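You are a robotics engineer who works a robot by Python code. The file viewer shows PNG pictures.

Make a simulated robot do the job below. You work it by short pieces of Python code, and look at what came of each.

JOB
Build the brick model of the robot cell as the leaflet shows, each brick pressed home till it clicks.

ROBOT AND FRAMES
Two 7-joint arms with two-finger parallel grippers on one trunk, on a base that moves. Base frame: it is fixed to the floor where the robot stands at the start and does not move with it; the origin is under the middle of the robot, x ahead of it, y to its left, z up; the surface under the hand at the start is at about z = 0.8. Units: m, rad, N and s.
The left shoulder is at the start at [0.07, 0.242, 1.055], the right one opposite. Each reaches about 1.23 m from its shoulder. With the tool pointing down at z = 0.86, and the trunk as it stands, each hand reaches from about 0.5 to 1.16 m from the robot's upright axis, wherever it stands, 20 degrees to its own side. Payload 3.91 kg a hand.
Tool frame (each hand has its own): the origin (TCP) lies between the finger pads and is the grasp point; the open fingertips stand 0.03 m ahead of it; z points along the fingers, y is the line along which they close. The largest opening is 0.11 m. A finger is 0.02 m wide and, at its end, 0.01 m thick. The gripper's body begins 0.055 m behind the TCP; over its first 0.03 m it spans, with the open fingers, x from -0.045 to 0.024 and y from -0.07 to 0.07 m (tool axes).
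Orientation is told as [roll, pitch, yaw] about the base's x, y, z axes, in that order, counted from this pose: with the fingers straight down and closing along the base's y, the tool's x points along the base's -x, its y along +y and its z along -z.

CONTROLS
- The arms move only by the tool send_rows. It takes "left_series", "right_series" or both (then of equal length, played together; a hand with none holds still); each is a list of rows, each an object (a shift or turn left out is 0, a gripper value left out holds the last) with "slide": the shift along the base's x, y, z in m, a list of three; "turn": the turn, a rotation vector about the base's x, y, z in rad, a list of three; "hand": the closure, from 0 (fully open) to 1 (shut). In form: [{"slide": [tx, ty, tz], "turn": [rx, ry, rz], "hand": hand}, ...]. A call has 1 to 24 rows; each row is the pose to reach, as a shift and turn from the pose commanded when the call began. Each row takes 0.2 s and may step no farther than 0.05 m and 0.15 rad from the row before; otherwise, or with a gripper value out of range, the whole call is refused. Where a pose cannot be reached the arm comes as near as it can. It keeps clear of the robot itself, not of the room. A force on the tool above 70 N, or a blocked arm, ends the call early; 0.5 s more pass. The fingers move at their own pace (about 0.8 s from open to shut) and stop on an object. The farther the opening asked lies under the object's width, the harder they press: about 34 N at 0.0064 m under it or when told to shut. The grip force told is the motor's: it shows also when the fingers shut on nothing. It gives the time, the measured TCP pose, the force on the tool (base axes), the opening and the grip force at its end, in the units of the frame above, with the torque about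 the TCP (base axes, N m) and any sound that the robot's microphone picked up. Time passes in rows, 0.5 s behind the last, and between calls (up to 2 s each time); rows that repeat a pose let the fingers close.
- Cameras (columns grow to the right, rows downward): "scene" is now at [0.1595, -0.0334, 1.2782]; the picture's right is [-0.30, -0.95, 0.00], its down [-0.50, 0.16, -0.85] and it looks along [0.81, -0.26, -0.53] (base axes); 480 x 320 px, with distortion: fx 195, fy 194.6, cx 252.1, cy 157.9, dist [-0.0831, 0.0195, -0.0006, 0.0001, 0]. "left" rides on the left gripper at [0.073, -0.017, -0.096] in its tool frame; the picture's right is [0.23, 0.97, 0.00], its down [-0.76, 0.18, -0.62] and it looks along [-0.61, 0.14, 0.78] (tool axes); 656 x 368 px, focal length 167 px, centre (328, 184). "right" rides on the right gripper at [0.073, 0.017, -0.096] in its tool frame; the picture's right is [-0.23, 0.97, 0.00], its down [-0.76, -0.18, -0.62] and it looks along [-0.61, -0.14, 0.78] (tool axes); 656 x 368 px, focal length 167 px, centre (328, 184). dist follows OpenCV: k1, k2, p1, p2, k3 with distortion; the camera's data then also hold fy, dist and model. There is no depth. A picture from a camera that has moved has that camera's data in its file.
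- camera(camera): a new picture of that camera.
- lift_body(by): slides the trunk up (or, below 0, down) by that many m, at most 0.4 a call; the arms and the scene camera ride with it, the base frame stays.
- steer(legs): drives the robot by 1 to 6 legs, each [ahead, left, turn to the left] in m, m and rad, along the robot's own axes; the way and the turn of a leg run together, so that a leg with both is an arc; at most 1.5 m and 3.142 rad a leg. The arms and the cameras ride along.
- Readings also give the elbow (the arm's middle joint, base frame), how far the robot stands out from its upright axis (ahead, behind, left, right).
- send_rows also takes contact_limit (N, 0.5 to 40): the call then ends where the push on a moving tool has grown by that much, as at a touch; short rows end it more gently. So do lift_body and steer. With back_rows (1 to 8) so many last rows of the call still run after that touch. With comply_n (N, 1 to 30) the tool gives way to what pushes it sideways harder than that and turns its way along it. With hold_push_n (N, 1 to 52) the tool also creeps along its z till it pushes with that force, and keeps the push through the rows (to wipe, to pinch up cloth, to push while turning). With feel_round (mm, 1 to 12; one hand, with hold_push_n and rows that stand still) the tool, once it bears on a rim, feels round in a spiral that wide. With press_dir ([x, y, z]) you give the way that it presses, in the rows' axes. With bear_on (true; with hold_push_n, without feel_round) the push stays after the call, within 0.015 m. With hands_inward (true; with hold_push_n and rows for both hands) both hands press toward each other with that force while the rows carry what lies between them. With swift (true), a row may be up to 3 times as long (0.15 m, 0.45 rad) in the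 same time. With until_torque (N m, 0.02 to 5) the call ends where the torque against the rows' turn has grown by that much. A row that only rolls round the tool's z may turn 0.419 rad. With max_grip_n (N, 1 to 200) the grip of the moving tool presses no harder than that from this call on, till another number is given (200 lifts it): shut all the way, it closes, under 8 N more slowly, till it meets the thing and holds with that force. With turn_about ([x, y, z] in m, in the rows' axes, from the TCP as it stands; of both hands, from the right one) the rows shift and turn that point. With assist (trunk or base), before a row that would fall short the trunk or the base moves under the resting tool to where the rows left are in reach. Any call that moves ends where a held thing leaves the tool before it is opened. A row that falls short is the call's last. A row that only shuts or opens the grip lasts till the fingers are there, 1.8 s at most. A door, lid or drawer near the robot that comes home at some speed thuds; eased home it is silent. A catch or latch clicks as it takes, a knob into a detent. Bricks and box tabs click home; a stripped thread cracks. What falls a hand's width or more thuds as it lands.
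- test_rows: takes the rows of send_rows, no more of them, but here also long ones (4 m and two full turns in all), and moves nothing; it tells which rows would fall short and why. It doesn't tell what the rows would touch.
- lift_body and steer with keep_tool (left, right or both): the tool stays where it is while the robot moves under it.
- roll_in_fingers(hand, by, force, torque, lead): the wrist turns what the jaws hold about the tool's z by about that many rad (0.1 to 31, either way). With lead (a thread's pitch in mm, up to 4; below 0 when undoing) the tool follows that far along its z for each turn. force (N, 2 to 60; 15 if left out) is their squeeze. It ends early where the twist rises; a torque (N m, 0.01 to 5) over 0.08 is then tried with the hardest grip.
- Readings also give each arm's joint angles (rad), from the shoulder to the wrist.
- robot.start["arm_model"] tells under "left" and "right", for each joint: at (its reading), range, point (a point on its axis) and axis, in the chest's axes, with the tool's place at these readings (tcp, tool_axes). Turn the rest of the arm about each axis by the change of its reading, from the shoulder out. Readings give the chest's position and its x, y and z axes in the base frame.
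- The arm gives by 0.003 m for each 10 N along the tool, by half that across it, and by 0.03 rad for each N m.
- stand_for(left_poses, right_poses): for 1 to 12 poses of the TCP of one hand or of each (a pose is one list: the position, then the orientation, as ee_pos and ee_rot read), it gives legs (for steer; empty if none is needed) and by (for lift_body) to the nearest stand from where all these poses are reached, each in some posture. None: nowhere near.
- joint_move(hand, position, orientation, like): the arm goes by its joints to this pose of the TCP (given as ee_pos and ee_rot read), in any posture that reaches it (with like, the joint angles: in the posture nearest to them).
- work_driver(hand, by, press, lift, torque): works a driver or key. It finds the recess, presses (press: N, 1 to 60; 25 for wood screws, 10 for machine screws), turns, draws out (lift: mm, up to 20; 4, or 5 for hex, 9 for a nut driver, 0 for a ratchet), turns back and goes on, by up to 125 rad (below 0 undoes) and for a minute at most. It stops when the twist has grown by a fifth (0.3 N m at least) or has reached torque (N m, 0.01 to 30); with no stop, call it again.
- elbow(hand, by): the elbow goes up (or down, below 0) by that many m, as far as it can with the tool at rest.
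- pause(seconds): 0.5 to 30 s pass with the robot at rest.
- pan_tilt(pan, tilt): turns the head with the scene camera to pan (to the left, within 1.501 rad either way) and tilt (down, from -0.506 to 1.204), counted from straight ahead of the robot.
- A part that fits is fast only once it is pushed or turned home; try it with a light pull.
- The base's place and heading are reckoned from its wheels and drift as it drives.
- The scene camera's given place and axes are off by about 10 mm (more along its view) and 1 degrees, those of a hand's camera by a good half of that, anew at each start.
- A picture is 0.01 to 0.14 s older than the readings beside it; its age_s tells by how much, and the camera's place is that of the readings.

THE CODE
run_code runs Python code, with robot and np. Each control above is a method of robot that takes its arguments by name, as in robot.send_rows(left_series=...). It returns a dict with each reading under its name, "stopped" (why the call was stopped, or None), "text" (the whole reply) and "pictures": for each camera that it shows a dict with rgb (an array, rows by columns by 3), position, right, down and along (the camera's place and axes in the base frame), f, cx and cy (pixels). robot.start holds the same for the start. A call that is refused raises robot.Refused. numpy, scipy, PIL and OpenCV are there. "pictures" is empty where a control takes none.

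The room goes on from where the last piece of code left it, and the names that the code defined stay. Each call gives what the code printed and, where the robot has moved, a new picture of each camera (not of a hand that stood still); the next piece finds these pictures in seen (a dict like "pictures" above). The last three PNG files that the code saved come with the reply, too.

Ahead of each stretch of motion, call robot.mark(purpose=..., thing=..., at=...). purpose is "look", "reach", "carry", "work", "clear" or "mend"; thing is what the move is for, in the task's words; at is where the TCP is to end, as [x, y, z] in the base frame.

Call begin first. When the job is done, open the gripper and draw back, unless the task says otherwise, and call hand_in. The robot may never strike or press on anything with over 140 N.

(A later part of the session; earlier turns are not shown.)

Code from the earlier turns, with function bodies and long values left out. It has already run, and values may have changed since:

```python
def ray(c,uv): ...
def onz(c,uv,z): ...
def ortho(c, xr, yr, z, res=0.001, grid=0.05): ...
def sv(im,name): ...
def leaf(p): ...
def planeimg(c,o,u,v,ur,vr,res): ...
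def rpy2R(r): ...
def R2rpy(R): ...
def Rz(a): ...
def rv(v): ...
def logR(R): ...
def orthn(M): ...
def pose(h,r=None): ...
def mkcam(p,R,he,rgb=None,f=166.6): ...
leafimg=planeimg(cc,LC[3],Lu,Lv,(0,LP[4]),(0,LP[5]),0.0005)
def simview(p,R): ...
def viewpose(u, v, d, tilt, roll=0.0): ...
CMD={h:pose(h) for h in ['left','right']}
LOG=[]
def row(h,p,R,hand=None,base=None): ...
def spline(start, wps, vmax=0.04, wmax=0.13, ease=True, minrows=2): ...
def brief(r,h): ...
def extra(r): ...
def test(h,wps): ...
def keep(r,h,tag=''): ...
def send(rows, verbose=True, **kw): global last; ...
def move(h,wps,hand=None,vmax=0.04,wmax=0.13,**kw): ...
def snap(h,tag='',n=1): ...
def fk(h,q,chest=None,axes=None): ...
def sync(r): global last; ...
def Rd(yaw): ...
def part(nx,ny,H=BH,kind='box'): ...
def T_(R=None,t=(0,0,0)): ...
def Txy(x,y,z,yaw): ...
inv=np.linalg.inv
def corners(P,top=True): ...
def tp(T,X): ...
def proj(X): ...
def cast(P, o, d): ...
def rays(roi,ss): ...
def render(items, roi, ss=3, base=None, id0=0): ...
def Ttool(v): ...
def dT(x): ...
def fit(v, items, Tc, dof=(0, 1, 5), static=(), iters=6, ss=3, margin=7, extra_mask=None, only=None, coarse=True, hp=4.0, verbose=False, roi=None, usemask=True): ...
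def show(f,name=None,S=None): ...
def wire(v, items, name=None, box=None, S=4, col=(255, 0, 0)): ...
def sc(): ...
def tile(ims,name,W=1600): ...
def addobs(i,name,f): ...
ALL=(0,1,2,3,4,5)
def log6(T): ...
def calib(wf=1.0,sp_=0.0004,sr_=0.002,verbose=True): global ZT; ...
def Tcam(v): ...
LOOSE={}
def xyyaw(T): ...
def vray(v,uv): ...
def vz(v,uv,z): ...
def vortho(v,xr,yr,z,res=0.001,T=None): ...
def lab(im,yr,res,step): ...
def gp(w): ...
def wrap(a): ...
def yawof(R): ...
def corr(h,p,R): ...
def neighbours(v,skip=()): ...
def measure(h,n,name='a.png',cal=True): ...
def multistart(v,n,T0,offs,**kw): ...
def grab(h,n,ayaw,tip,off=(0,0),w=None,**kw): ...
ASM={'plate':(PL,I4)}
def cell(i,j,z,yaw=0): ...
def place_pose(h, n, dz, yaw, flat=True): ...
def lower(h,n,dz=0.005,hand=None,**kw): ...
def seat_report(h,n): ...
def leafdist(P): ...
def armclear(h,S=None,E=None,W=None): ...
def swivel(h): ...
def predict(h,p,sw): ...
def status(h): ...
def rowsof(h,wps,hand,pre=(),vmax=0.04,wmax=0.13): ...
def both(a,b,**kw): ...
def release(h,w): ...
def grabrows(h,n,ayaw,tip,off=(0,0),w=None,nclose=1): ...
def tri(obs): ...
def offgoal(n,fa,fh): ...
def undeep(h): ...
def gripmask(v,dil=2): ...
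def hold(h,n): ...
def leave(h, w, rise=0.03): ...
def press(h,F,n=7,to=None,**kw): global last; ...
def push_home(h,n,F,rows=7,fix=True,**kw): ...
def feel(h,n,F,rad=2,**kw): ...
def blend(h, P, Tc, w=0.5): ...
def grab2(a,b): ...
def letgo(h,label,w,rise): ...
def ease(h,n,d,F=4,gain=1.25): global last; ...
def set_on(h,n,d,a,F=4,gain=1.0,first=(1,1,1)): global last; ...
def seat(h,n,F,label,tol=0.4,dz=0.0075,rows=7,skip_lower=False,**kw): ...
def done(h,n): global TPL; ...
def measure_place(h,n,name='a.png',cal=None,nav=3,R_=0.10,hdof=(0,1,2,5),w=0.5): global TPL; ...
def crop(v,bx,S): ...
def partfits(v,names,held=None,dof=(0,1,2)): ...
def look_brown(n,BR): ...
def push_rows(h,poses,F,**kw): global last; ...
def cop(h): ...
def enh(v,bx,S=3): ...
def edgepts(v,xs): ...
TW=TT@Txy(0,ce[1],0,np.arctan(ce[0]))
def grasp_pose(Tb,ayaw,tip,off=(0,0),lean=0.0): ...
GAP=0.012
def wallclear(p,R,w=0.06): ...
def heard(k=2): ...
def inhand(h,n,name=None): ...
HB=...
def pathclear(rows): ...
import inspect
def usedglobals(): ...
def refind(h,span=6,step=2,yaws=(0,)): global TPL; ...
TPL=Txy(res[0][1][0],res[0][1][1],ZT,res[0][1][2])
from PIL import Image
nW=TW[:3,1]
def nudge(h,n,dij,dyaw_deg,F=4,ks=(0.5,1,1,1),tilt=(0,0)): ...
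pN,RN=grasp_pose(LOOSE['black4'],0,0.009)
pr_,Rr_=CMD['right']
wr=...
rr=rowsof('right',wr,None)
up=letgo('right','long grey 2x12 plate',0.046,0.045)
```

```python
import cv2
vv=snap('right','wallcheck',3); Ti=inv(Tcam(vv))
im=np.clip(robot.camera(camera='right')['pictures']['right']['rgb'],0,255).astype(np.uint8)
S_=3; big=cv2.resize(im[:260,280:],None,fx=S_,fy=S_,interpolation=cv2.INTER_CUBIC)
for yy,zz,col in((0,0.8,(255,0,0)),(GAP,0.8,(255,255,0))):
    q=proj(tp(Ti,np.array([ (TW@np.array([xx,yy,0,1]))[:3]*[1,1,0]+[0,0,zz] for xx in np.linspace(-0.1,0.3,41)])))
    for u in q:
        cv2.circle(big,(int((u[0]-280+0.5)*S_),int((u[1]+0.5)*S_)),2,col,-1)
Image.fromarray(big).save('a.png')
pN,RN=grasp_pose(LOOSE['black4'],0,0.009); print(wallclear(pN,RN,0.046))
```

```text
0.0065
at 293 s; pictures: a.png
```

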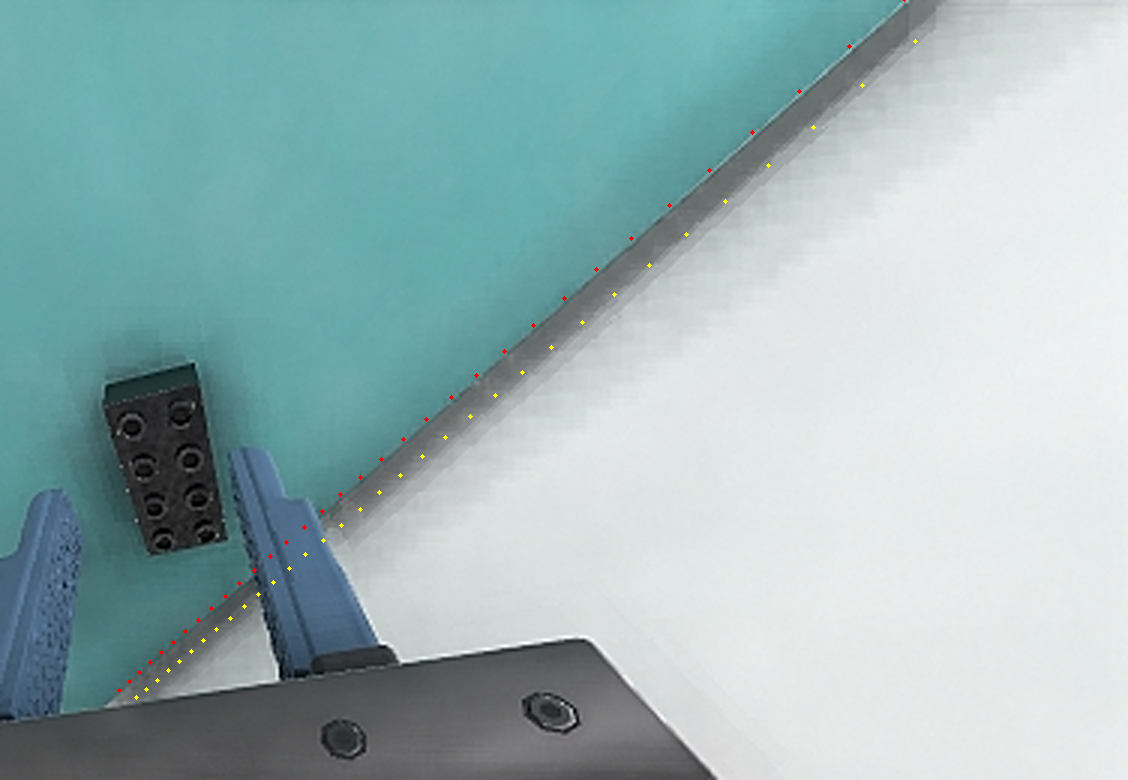

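```python
robot.mark(purpose='reach',thing='black 2x4 brick',at=pN.tolist())
r=send({'right':grabrows('right','black4',0,0.009)}); assert not r['stopped']
f=inhand('right','black4','b.png')
pR,RR_=place_pose('right','black4',0.013,-1.93); print(pR,yawof(RR_))
pr_,Rr_=CMD['right']; pc_,Rc_=corr('right',pR,RR_)
wr=[(pr_-0.010*nW+[0,0,0.04],Rr_),(np.array([0.86,-0.32,0.965]),Rd(-1.28)),(np.array([0.845,-0.12,0.99]),Rd(-1.68)),(pc_+[0.005,-0.014,0.017],Rz(0.02)@Rc_),(pc_,Rc_)]
t_=test('right',wr); assert 'every row' in t_, t_
l_,w_=pathclear(rowsof('right',wr,None)); assert l_>0.04 and w_>0.005
robot.mark(purpose='carry',thing='black 2x4 brick',at=pR.tolist())
r=move('right',wr); heard(2)
v_,fa,fh=measure_place('right','black4',R_=0.11); status('right')
```

```text
right t=295.7 pos=[0.8658, -0.4817, 0.8394] rot=[-0.003, 0.002, -1.058] F=[0.9, -0.2, 1.0] T=[0.02, -0.02, 0.0] open=0.0305 grip=33.3 stop=None
  >> right joints allow a turn about the tool's z of: [4.538, -1.396]
black4 in hand mm [ 0.   0.  39.8] z by reading 40.2 yaw deg -0.12 rel 0.49
[0.78879753 0.04592852 0.96178754] -1.937754993319771
rows 17 leaflet 0.076 wall 0.010
right t=300.5 pos=[0.7872, 0.0444, 0.9617] rot=[0.0, -0.003, -1.941] F=[-0.3, 0.4, 0.0] T=[-0.03, -0.04, -0.02] open=0.0305 grip=33.5 stop=None
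  >> right joints allow a turn about the tool's z of: [2.793, -3.316]
heard: []
plate [0.7582 0.0577 0.8002] yaw -111.08 tilt mrad [4.5 1.5] rel 0.50 | held raw [ 0.5  0.  39.3] used [ 0.2 -0.  39.7] rel 0.53
  part vs goal (goal axes) mm [ 2.34 -0.62 13.11] yaw deg -0.04 tilt deg [-0.11 -0.38]
   right q [1.471, 0.485, -1.868, 1.95, -1.794, 1.288, 0.312] elbow [0.7129, -0.4317, 1.3043] swivel 8 leaflet clearance 0.119
at 300 s; pictures: scene, right, b.png, a.png
```

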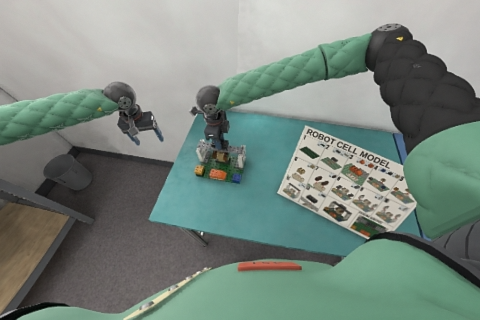

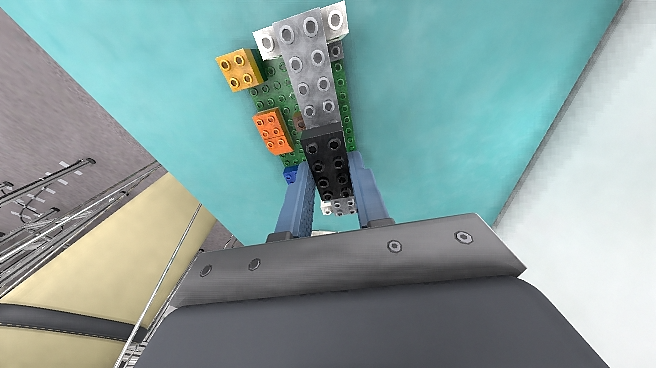

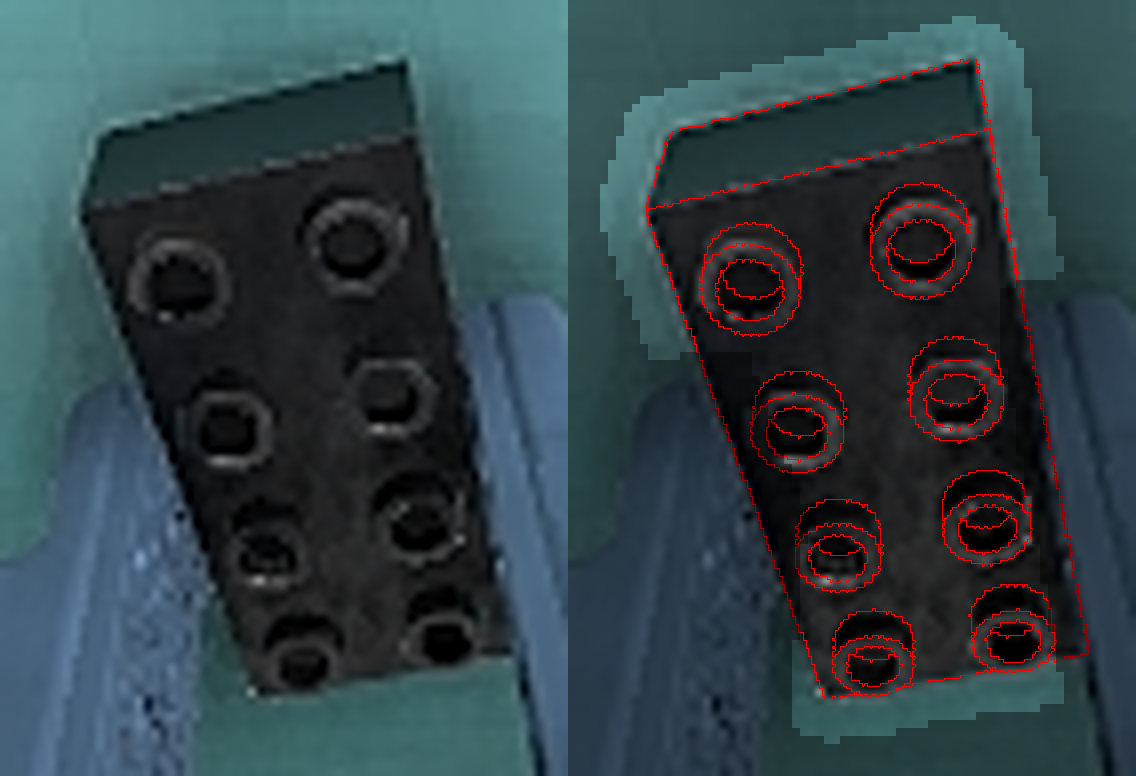

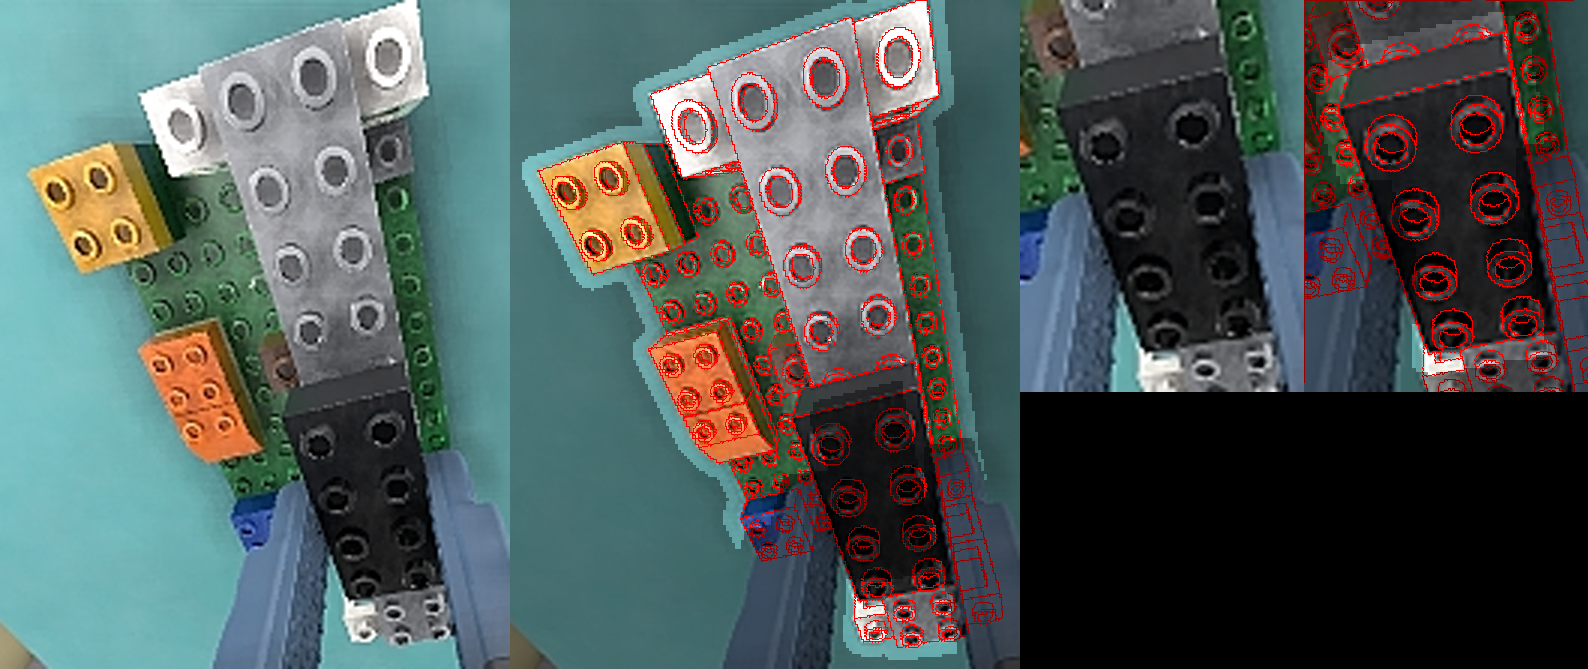

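```python
robot.mark(purpose='work',thing='black 2x4 brick',at=place_pose('right','black4',0,-1.93)[0].tolist())
r=lower('right','black4',0.007)
v_,fa,fh=measure_place('right','black4',name=None,R_=0.11); d,a=offgoal('black4',fa,fh)
r=set_on('right','black4',d,a,F=5,gain=1.15,first=(1,1,1,1))
v_,fa,fh=measure_place('right','black4',R_=0.11); d,a=offgoal('black4',fa,fh); cop('right')
```

```text
right t=301.1 pos=[0.7898, 0.0474, 0.9559] rot=[0.0, -0.003, -1.941] F=[-0.3, 0.6, -0.4] T=[0.01, 0.01, -0.01] open=0.0305 grip=33.7 stop=None
  >> right joints allow a turn about the tool's z of: [2.793, -3.316]
plate [0.7589 0.0584 0.8002] yaw -111.09 tilt mrad [3.6 0.6] rel 0.50 | held raw [ 0.4  0.  39.2] used [ 0.1 -0.  39.7] rel 0.53
  part vs goal (goal axes) mm [-0.68  0.4   7.33] yaw deg -0.12 tilt deg [-0.18 -0.35]
  set on: F [-0.5, -1.6, 5.7] T [-0.03, 0.05, -0.02] z 0.95 None False
plate [0.7584 0.0574 0.799 ] yaw -110.91 tilt mrad [4.7 1.6] rel 0.50 | held raw [ 0.2  0.  39.5] used [ 0.  -0.  39.9] rel 0.55
  part vs goal (goal axes) mm [ 0.67 -0.16  2.47] yaw deg 0.01 tilt deg [0.13 0.07]
  centre of push from the brick centre (i,j) mm [-3.6 -6.7] force (i,j,z) [1.7 0.1 5.7]
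at 302 s; pictures: scene, right, a.png
```

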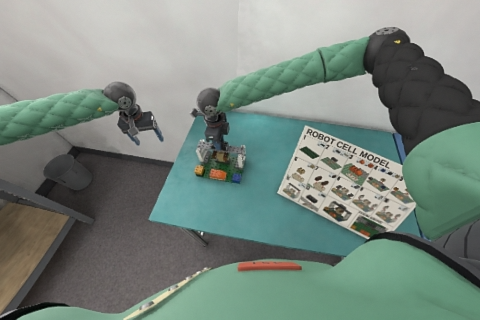

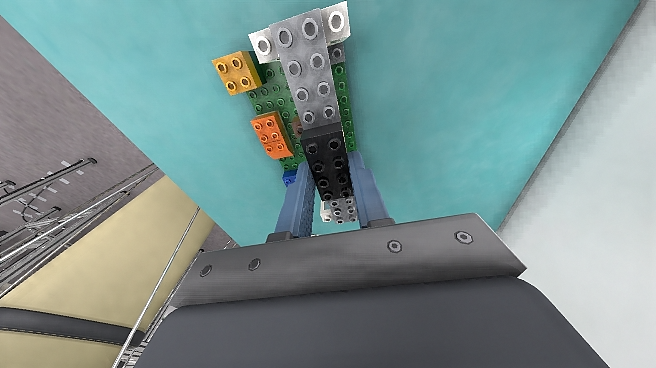

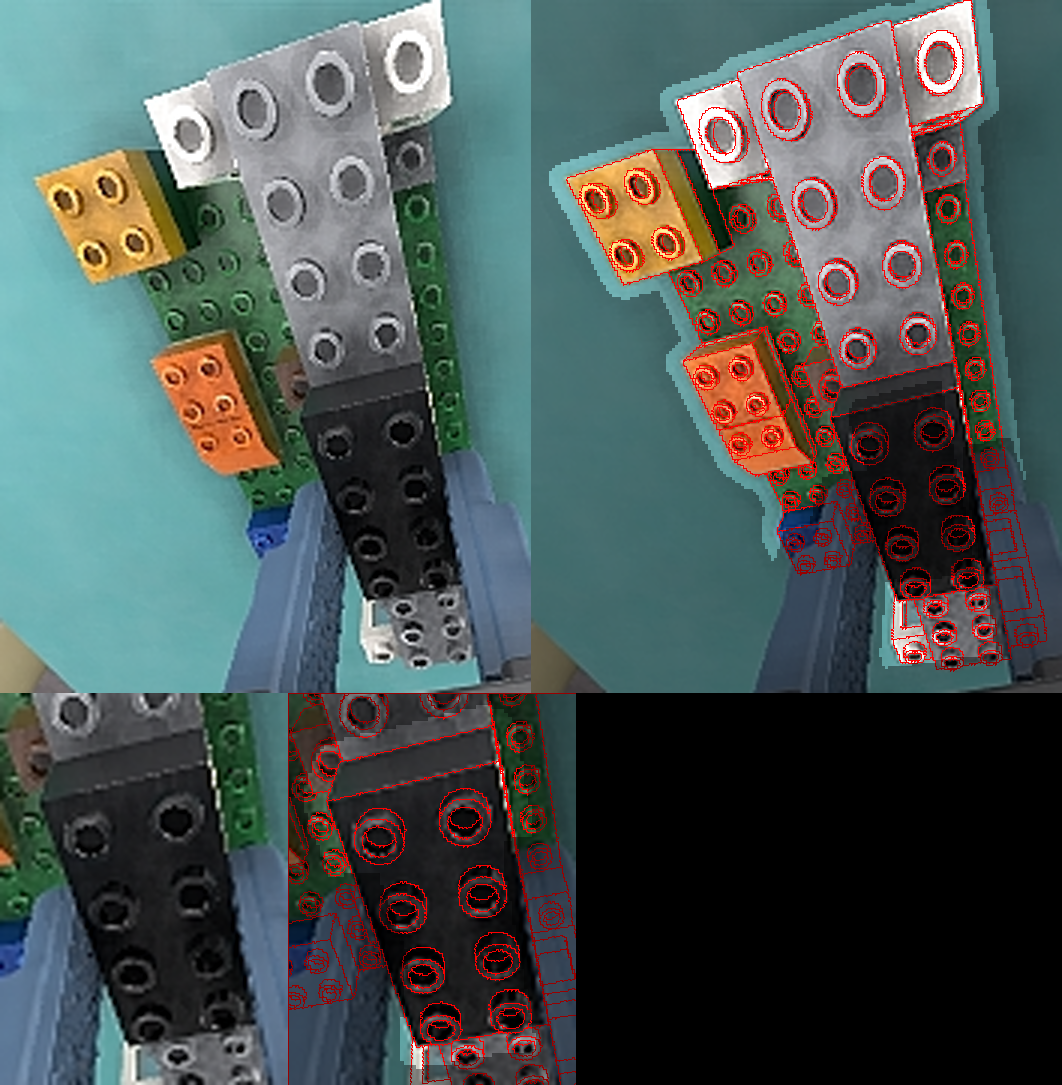

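```python
r=nudge('right','black4',(0.55,-0.2),0,F=38,ks=(0,0.3,0.7,1,1,1,1,1))
v_,fa,fh=measure_place('right','black4',R_=0.11); d,a=offgoal('black4',fa,fh); cop('right'); heard(1)
Image.fromarray(robot.camera(camera='left')['pictures']['left']['rgb'][0:140,0:230]).resize((1380,840),Image.LANCZOS).save('b.png')
```

```text
right t=304.2 pos=[0.789, 0.0458, 0.9469] rot=[-0.006, -0.003, -1.937] F=[-5.4, -2.8, 38.9] T=[-0.09, 0.15, 0.0] open=0.0305 grip=34.0 stop=None ['heard: click']
plate [0.7583 0.0576 0.7994] yaw -110.96 tilt mrad [8.1 1.9] rel 0.49 | held raw [ 0.3 -0.  39.5] used [ 0.  -0.1 39.9] rel 0.54
  part vs goal (goal axes) mm [ 0.64 -0.15 -0.92] yaw deg -0.04 tilt deg [-0.02 -0.22]
  centre of push from the brick centre (i,j) mm [-1.2  1.7] force (i,j,z) [ 4.7 -4.3 38.8]
heard: ['heard: click']
at 304 s; pictures: scene, right, a.png, b.png
```

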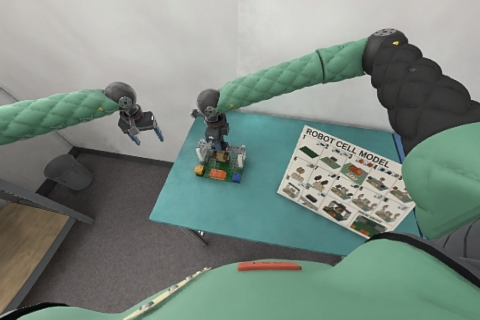

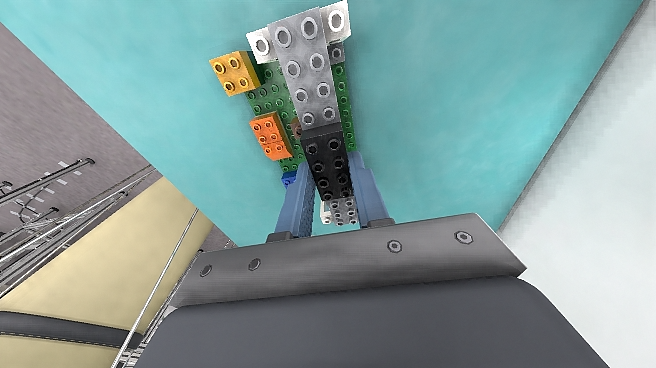

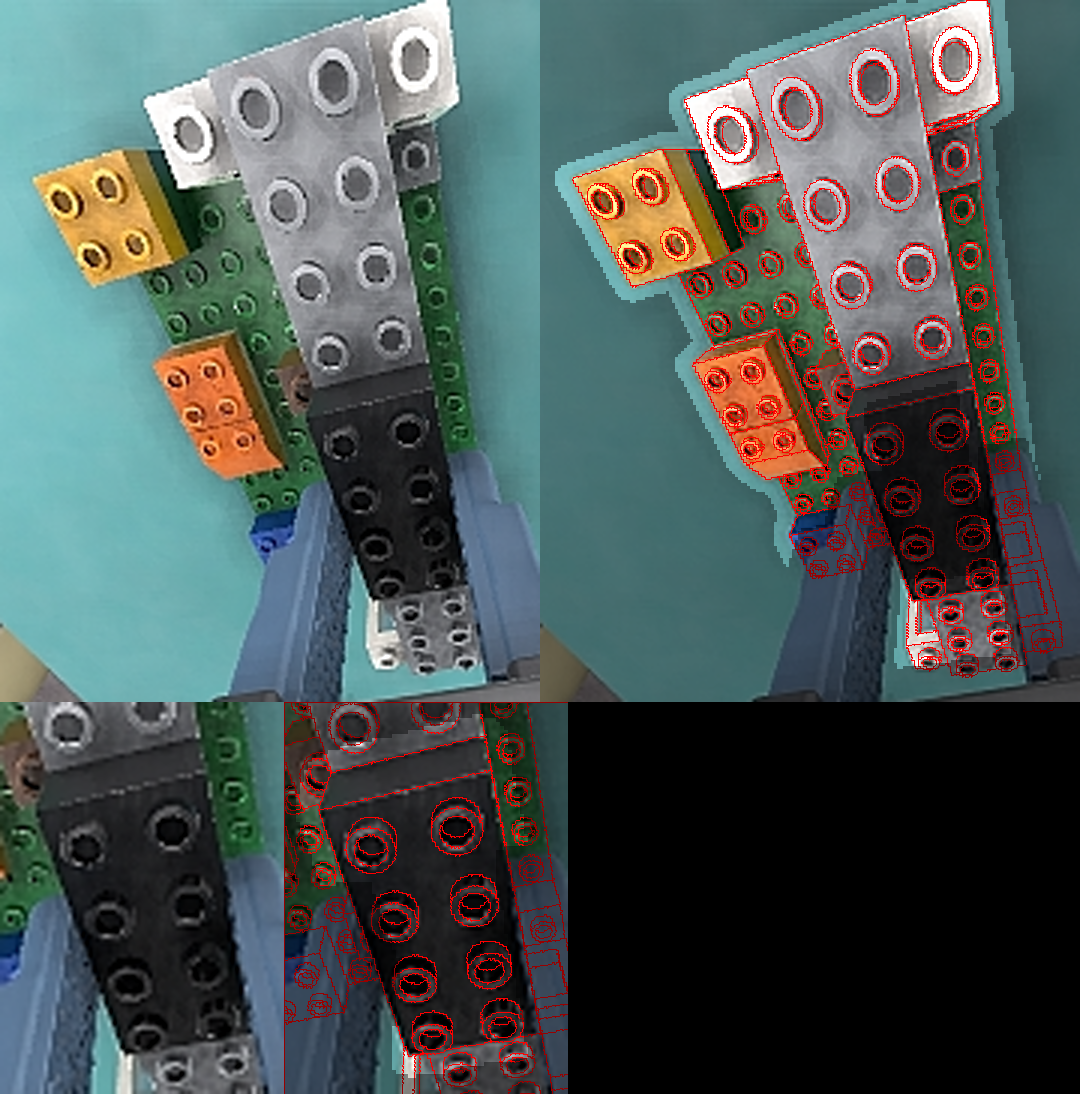

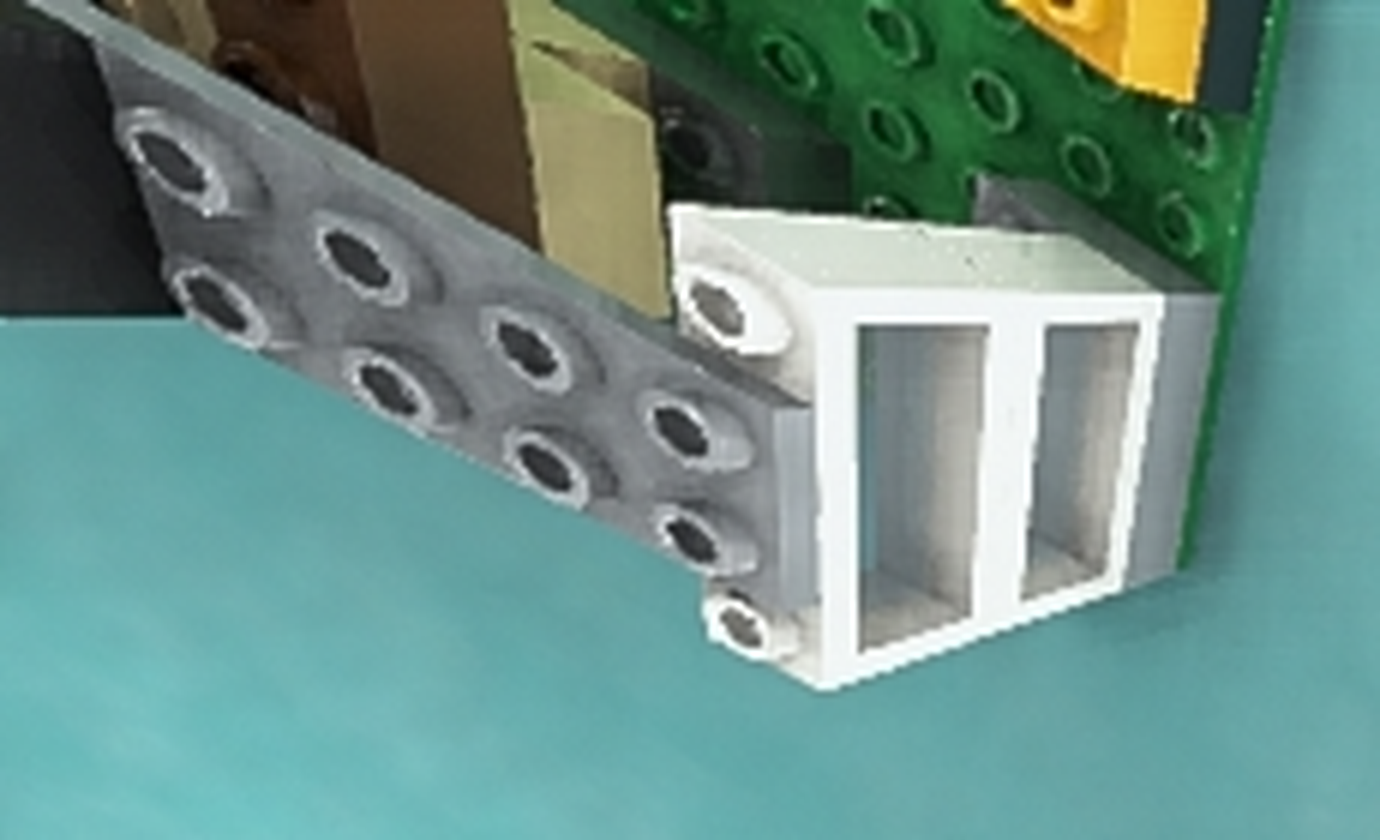

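```python
done('right','black4')
pr_,Rr_=CMD['right']
pE=pr_+0.16*TPL[:3,1]+0.01*TPL[:3,0]; pE[2]=1.03
wr=[(pr_+[0,0,0.058],Rr_),(pE,Rr_)]
t_=test('right',wr); assert 'every row' in t_, t_
print(wallclear(pE,Rr_))
up=letgo('right','black 2x4 brick',0.05,0.058)
robot.mark(purpose='clear',thing='finished robot cell model',at=pE.tolist())
r=move('right',[up,(pE,Rr_)],gp(0.08)); heard(2)
vv=snap('right','final',5)
Image.fromarray(robot.camera(camera='right')['pictures']['right']['rgb'][40:260,100:330]).resize((1150,1100),Image.LANCZOS).save('a.png')
Image.fromarray(robot.camera(camera='scene')['pictures']['scene']['rgb'][125:195,180:260]).resize((1120,980),Image.LANCZOS).save('b.png')
```

```text
0.115
right t=307.9 pos=[0.935, -0.0221, 1.0298] rot=[-0.007, -0.004, -1.938] F=[-0.6, -0.9, 0.1] T=[0.01, 0.0, 0.0] open=0.0804 grip=0.1 stop=None
  >> right joints allow a turn about the tool's z of: [2.967, -2.967]
heard: []
at 308 s; pictures: scene, right, a.png, b.png
```

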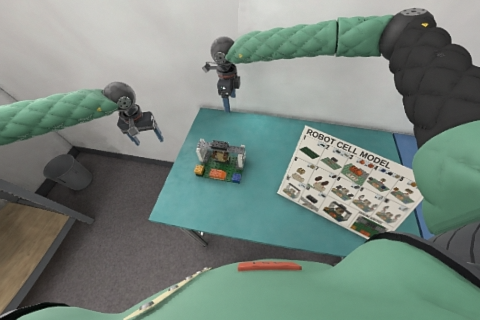

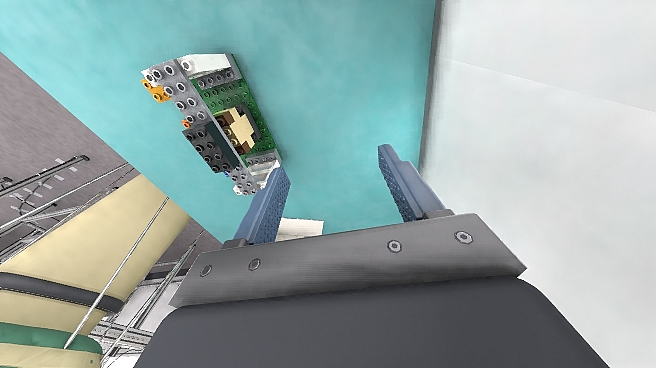

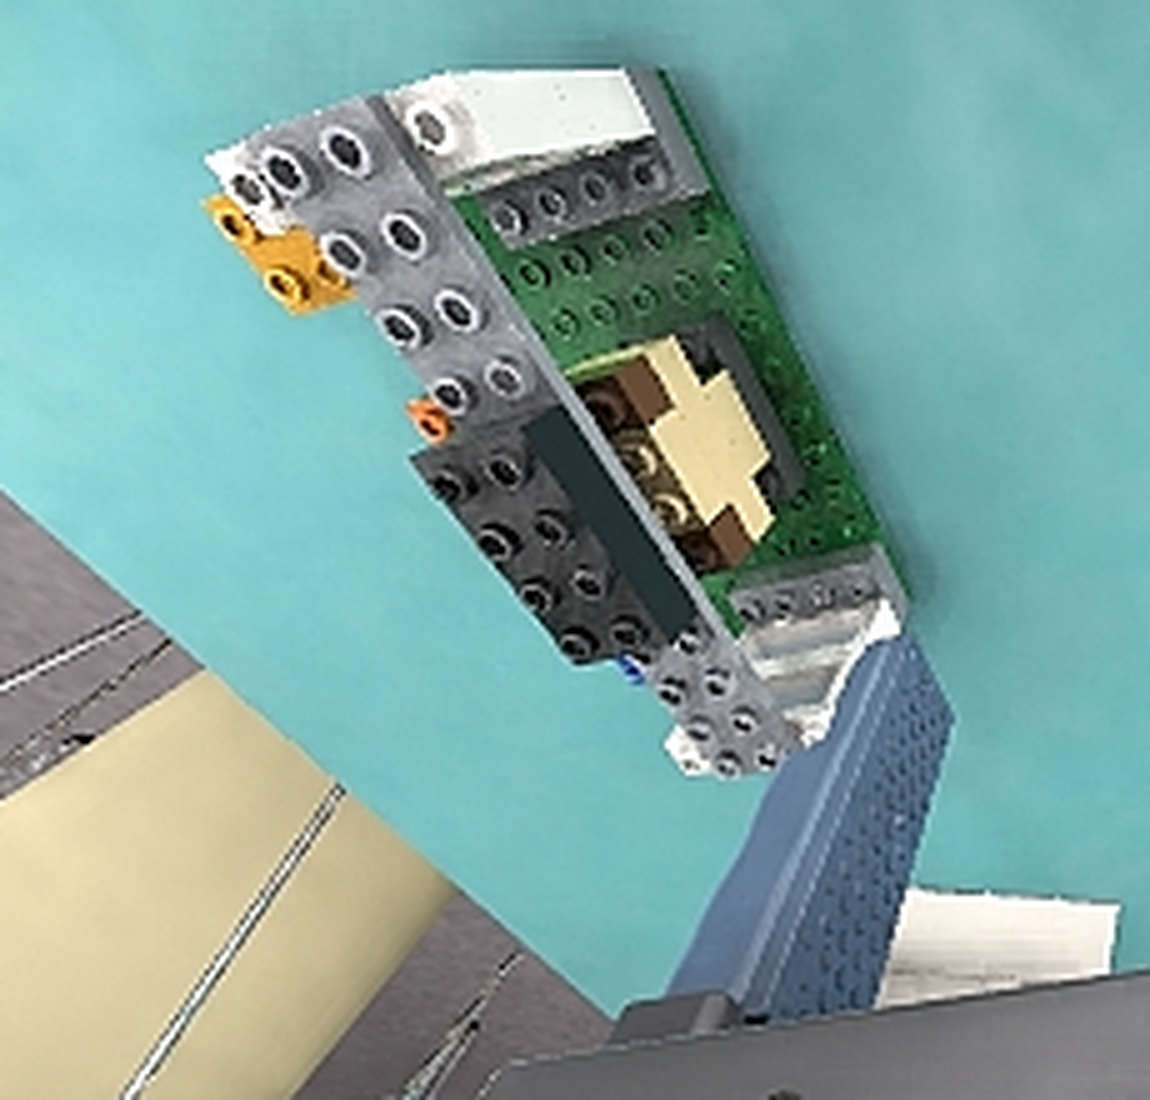

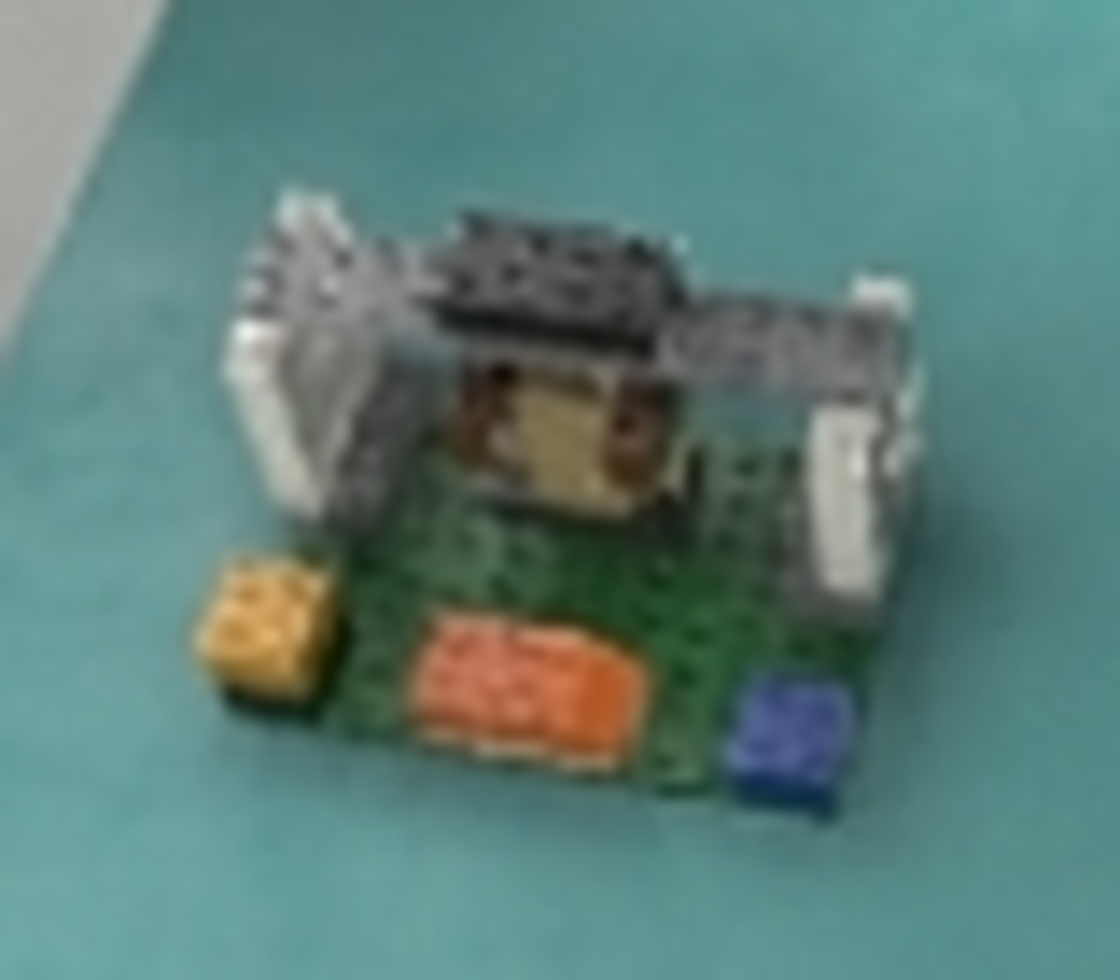

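```python
Ti=inv(Tcam(vv)); items=list(ASM.values())
fa=fit(vv,items,Ti@TPL,dof=(0,1,2,5),iters=4,ss=2); fa=fit(vv,items,fa['T'],dof=ALL,iters=6,ss=2,coarse=False)
TPL=Tcam(vv)@fa['T']; print(TPL[:3,3].round(4),np.degrees(xyyaw(TPL)[2]).round(2),fa['rel'],len(ASM),list(ASM),'loose:',list(LOOSE))
for n_ in ['black4','beam','grayB','grayA','dgray','tan4','brownA','brownB']:
    partfits(vv,[n_],dof=(2,))
show(fa,'a.png')
print([ (t.split('\n')[0],l) for t in LOG for l in t.split('\n') if 'heard' in l])
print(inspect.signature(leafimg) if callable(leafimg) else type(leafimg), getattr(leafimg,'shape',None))
import glob,os; print(sorted(glob.glob('*.png'),key=os.path.getmtime))
```

```text
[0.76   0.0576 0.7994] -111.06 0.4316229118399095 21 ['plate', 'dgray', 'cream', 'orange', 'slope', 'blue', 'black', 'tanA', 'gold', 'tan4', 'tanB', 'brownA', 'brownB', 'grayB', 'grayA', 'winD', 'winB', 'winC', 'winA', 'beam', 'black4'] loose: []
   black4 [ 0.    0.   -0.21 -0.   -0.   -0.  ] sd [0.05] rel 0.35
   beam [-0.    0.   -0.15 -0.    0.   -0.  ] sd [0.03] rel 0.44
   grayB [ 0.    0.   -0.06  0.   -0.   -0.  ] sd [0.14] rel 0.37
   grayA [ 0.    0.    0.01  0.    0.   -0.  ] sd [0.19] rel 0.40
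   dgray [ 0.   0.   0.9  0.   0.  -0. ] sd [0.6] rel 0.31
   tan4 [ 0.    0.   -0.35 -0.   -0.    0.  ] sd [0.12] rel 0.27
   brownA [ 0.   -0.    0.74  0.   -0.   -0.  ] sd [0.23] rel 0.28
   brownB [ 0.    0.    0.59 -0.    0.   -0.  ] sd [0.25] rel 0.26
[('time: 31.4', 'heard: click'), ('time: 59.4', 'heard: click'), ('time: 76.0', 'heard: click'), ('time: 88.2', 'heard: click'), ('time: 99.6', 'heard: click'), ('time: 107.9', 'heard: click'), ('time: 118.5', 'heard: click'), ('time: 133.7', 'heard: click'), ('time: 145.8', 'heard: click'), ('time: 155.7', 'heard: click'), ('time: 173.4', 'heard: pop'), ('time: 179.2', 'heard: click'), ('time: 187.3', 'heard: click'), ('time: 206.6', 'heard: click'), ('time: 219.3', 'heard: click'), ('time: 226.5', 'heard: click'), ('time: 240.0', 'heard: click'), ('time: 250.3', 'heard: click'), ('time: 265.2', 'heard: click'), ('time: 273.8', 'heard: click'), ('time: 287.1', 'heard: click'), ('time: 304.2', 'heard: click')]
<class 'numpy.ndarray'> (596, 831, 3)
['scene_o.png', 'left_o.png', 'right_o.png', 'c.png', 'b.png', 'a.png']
at 308 s; pictures: a.png
```

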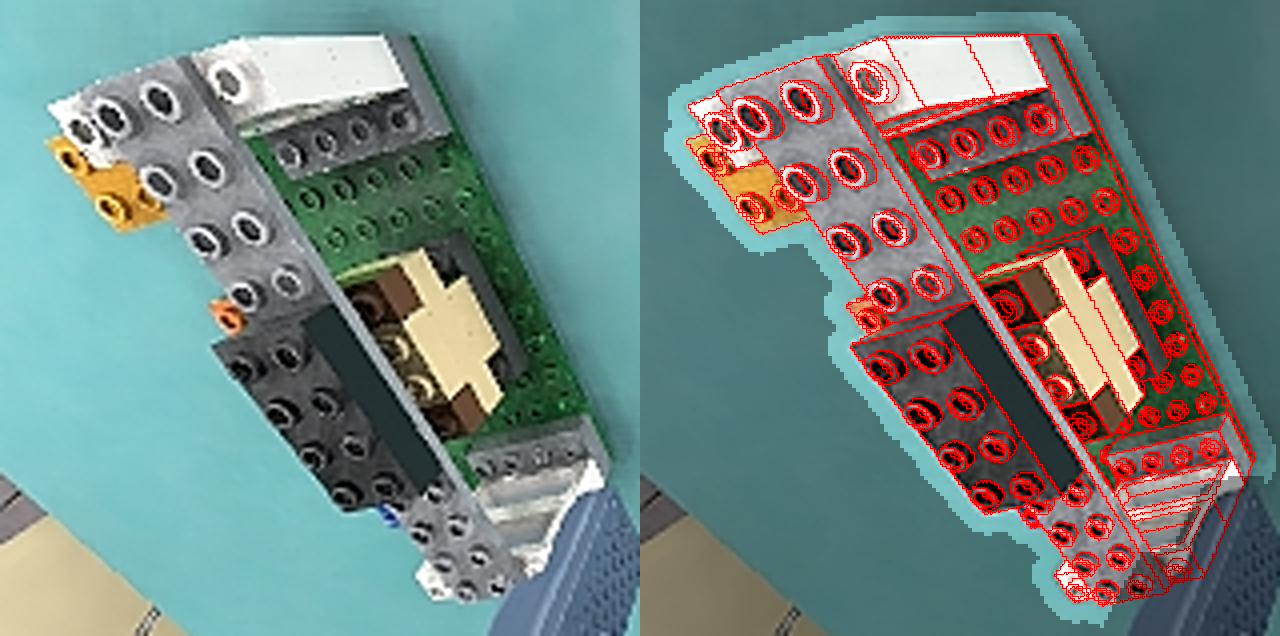

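```python
li=np.clip(leafimg,0,255).astype(np.uint8)
Image.fromarray(li).resize((1662,1192),Image.LANCZOS).save('a.png')
```

```text
at 308 s; pictures: a.png
```

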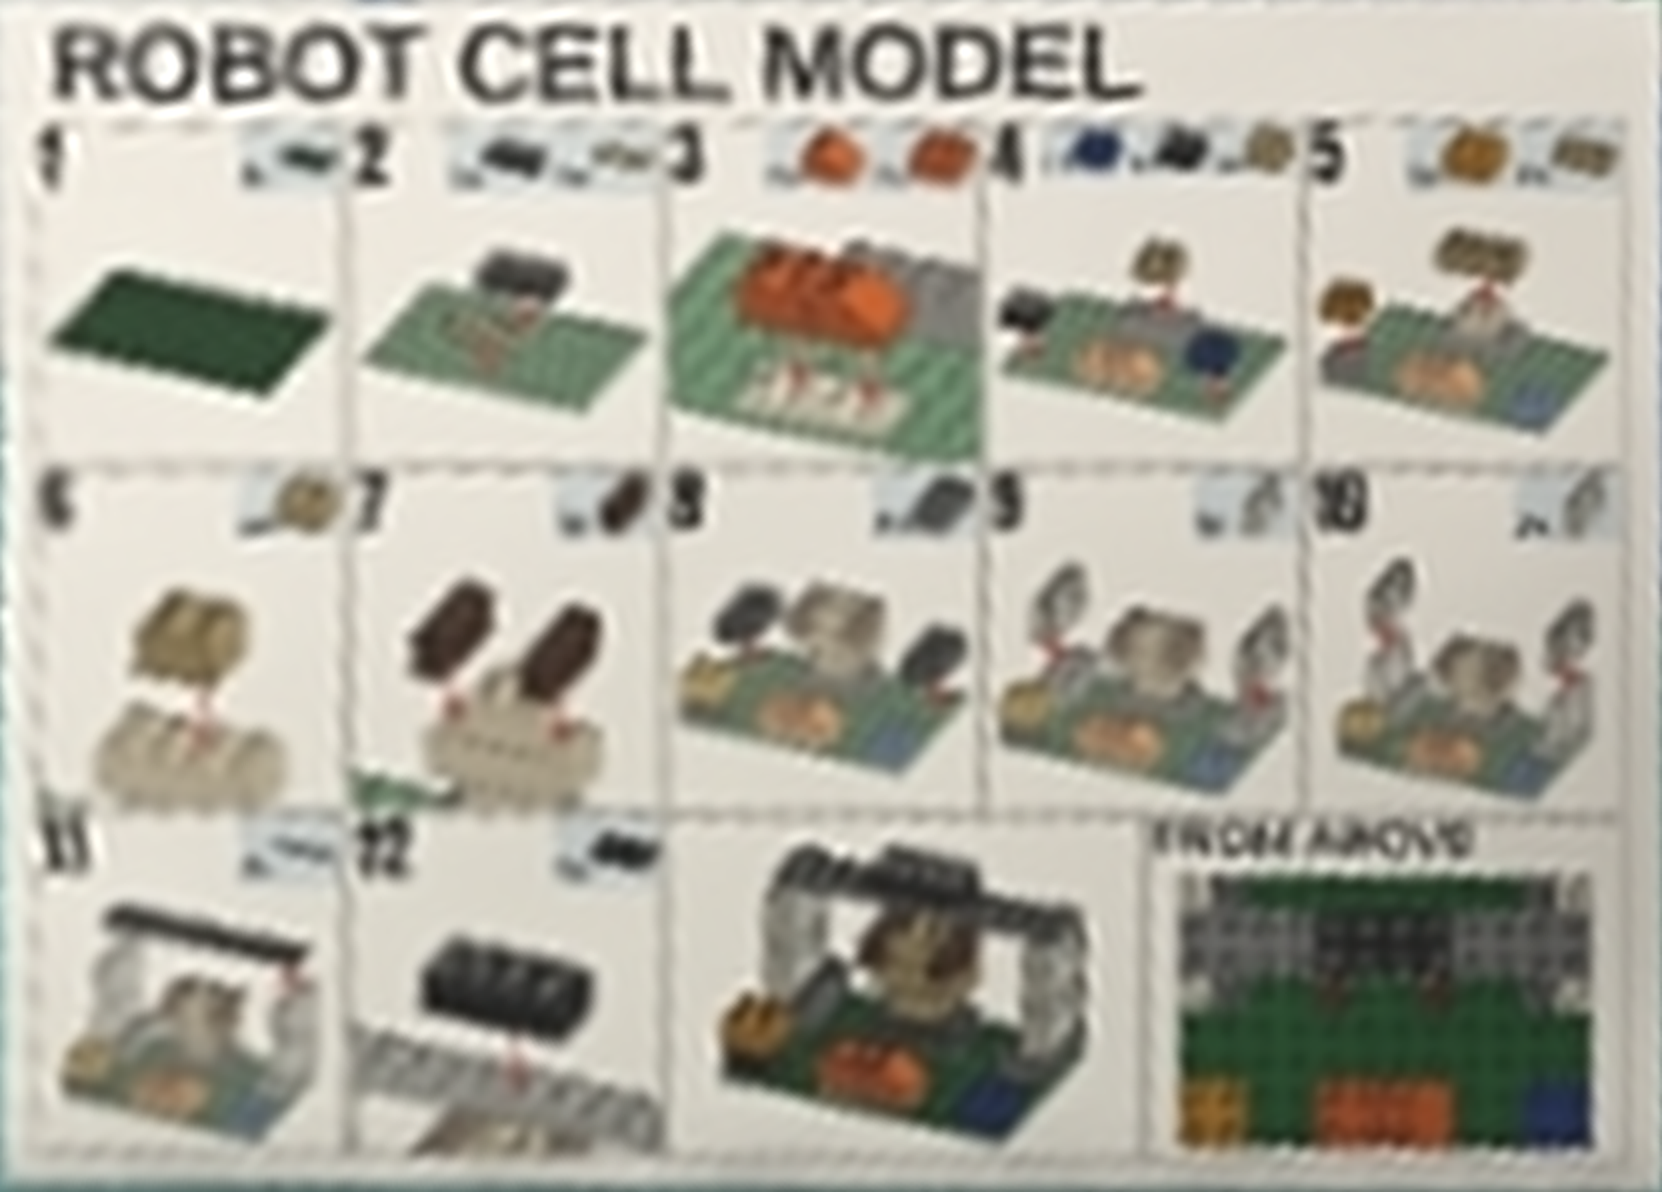

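Request:
hand_in()

```text
Handed in.
```

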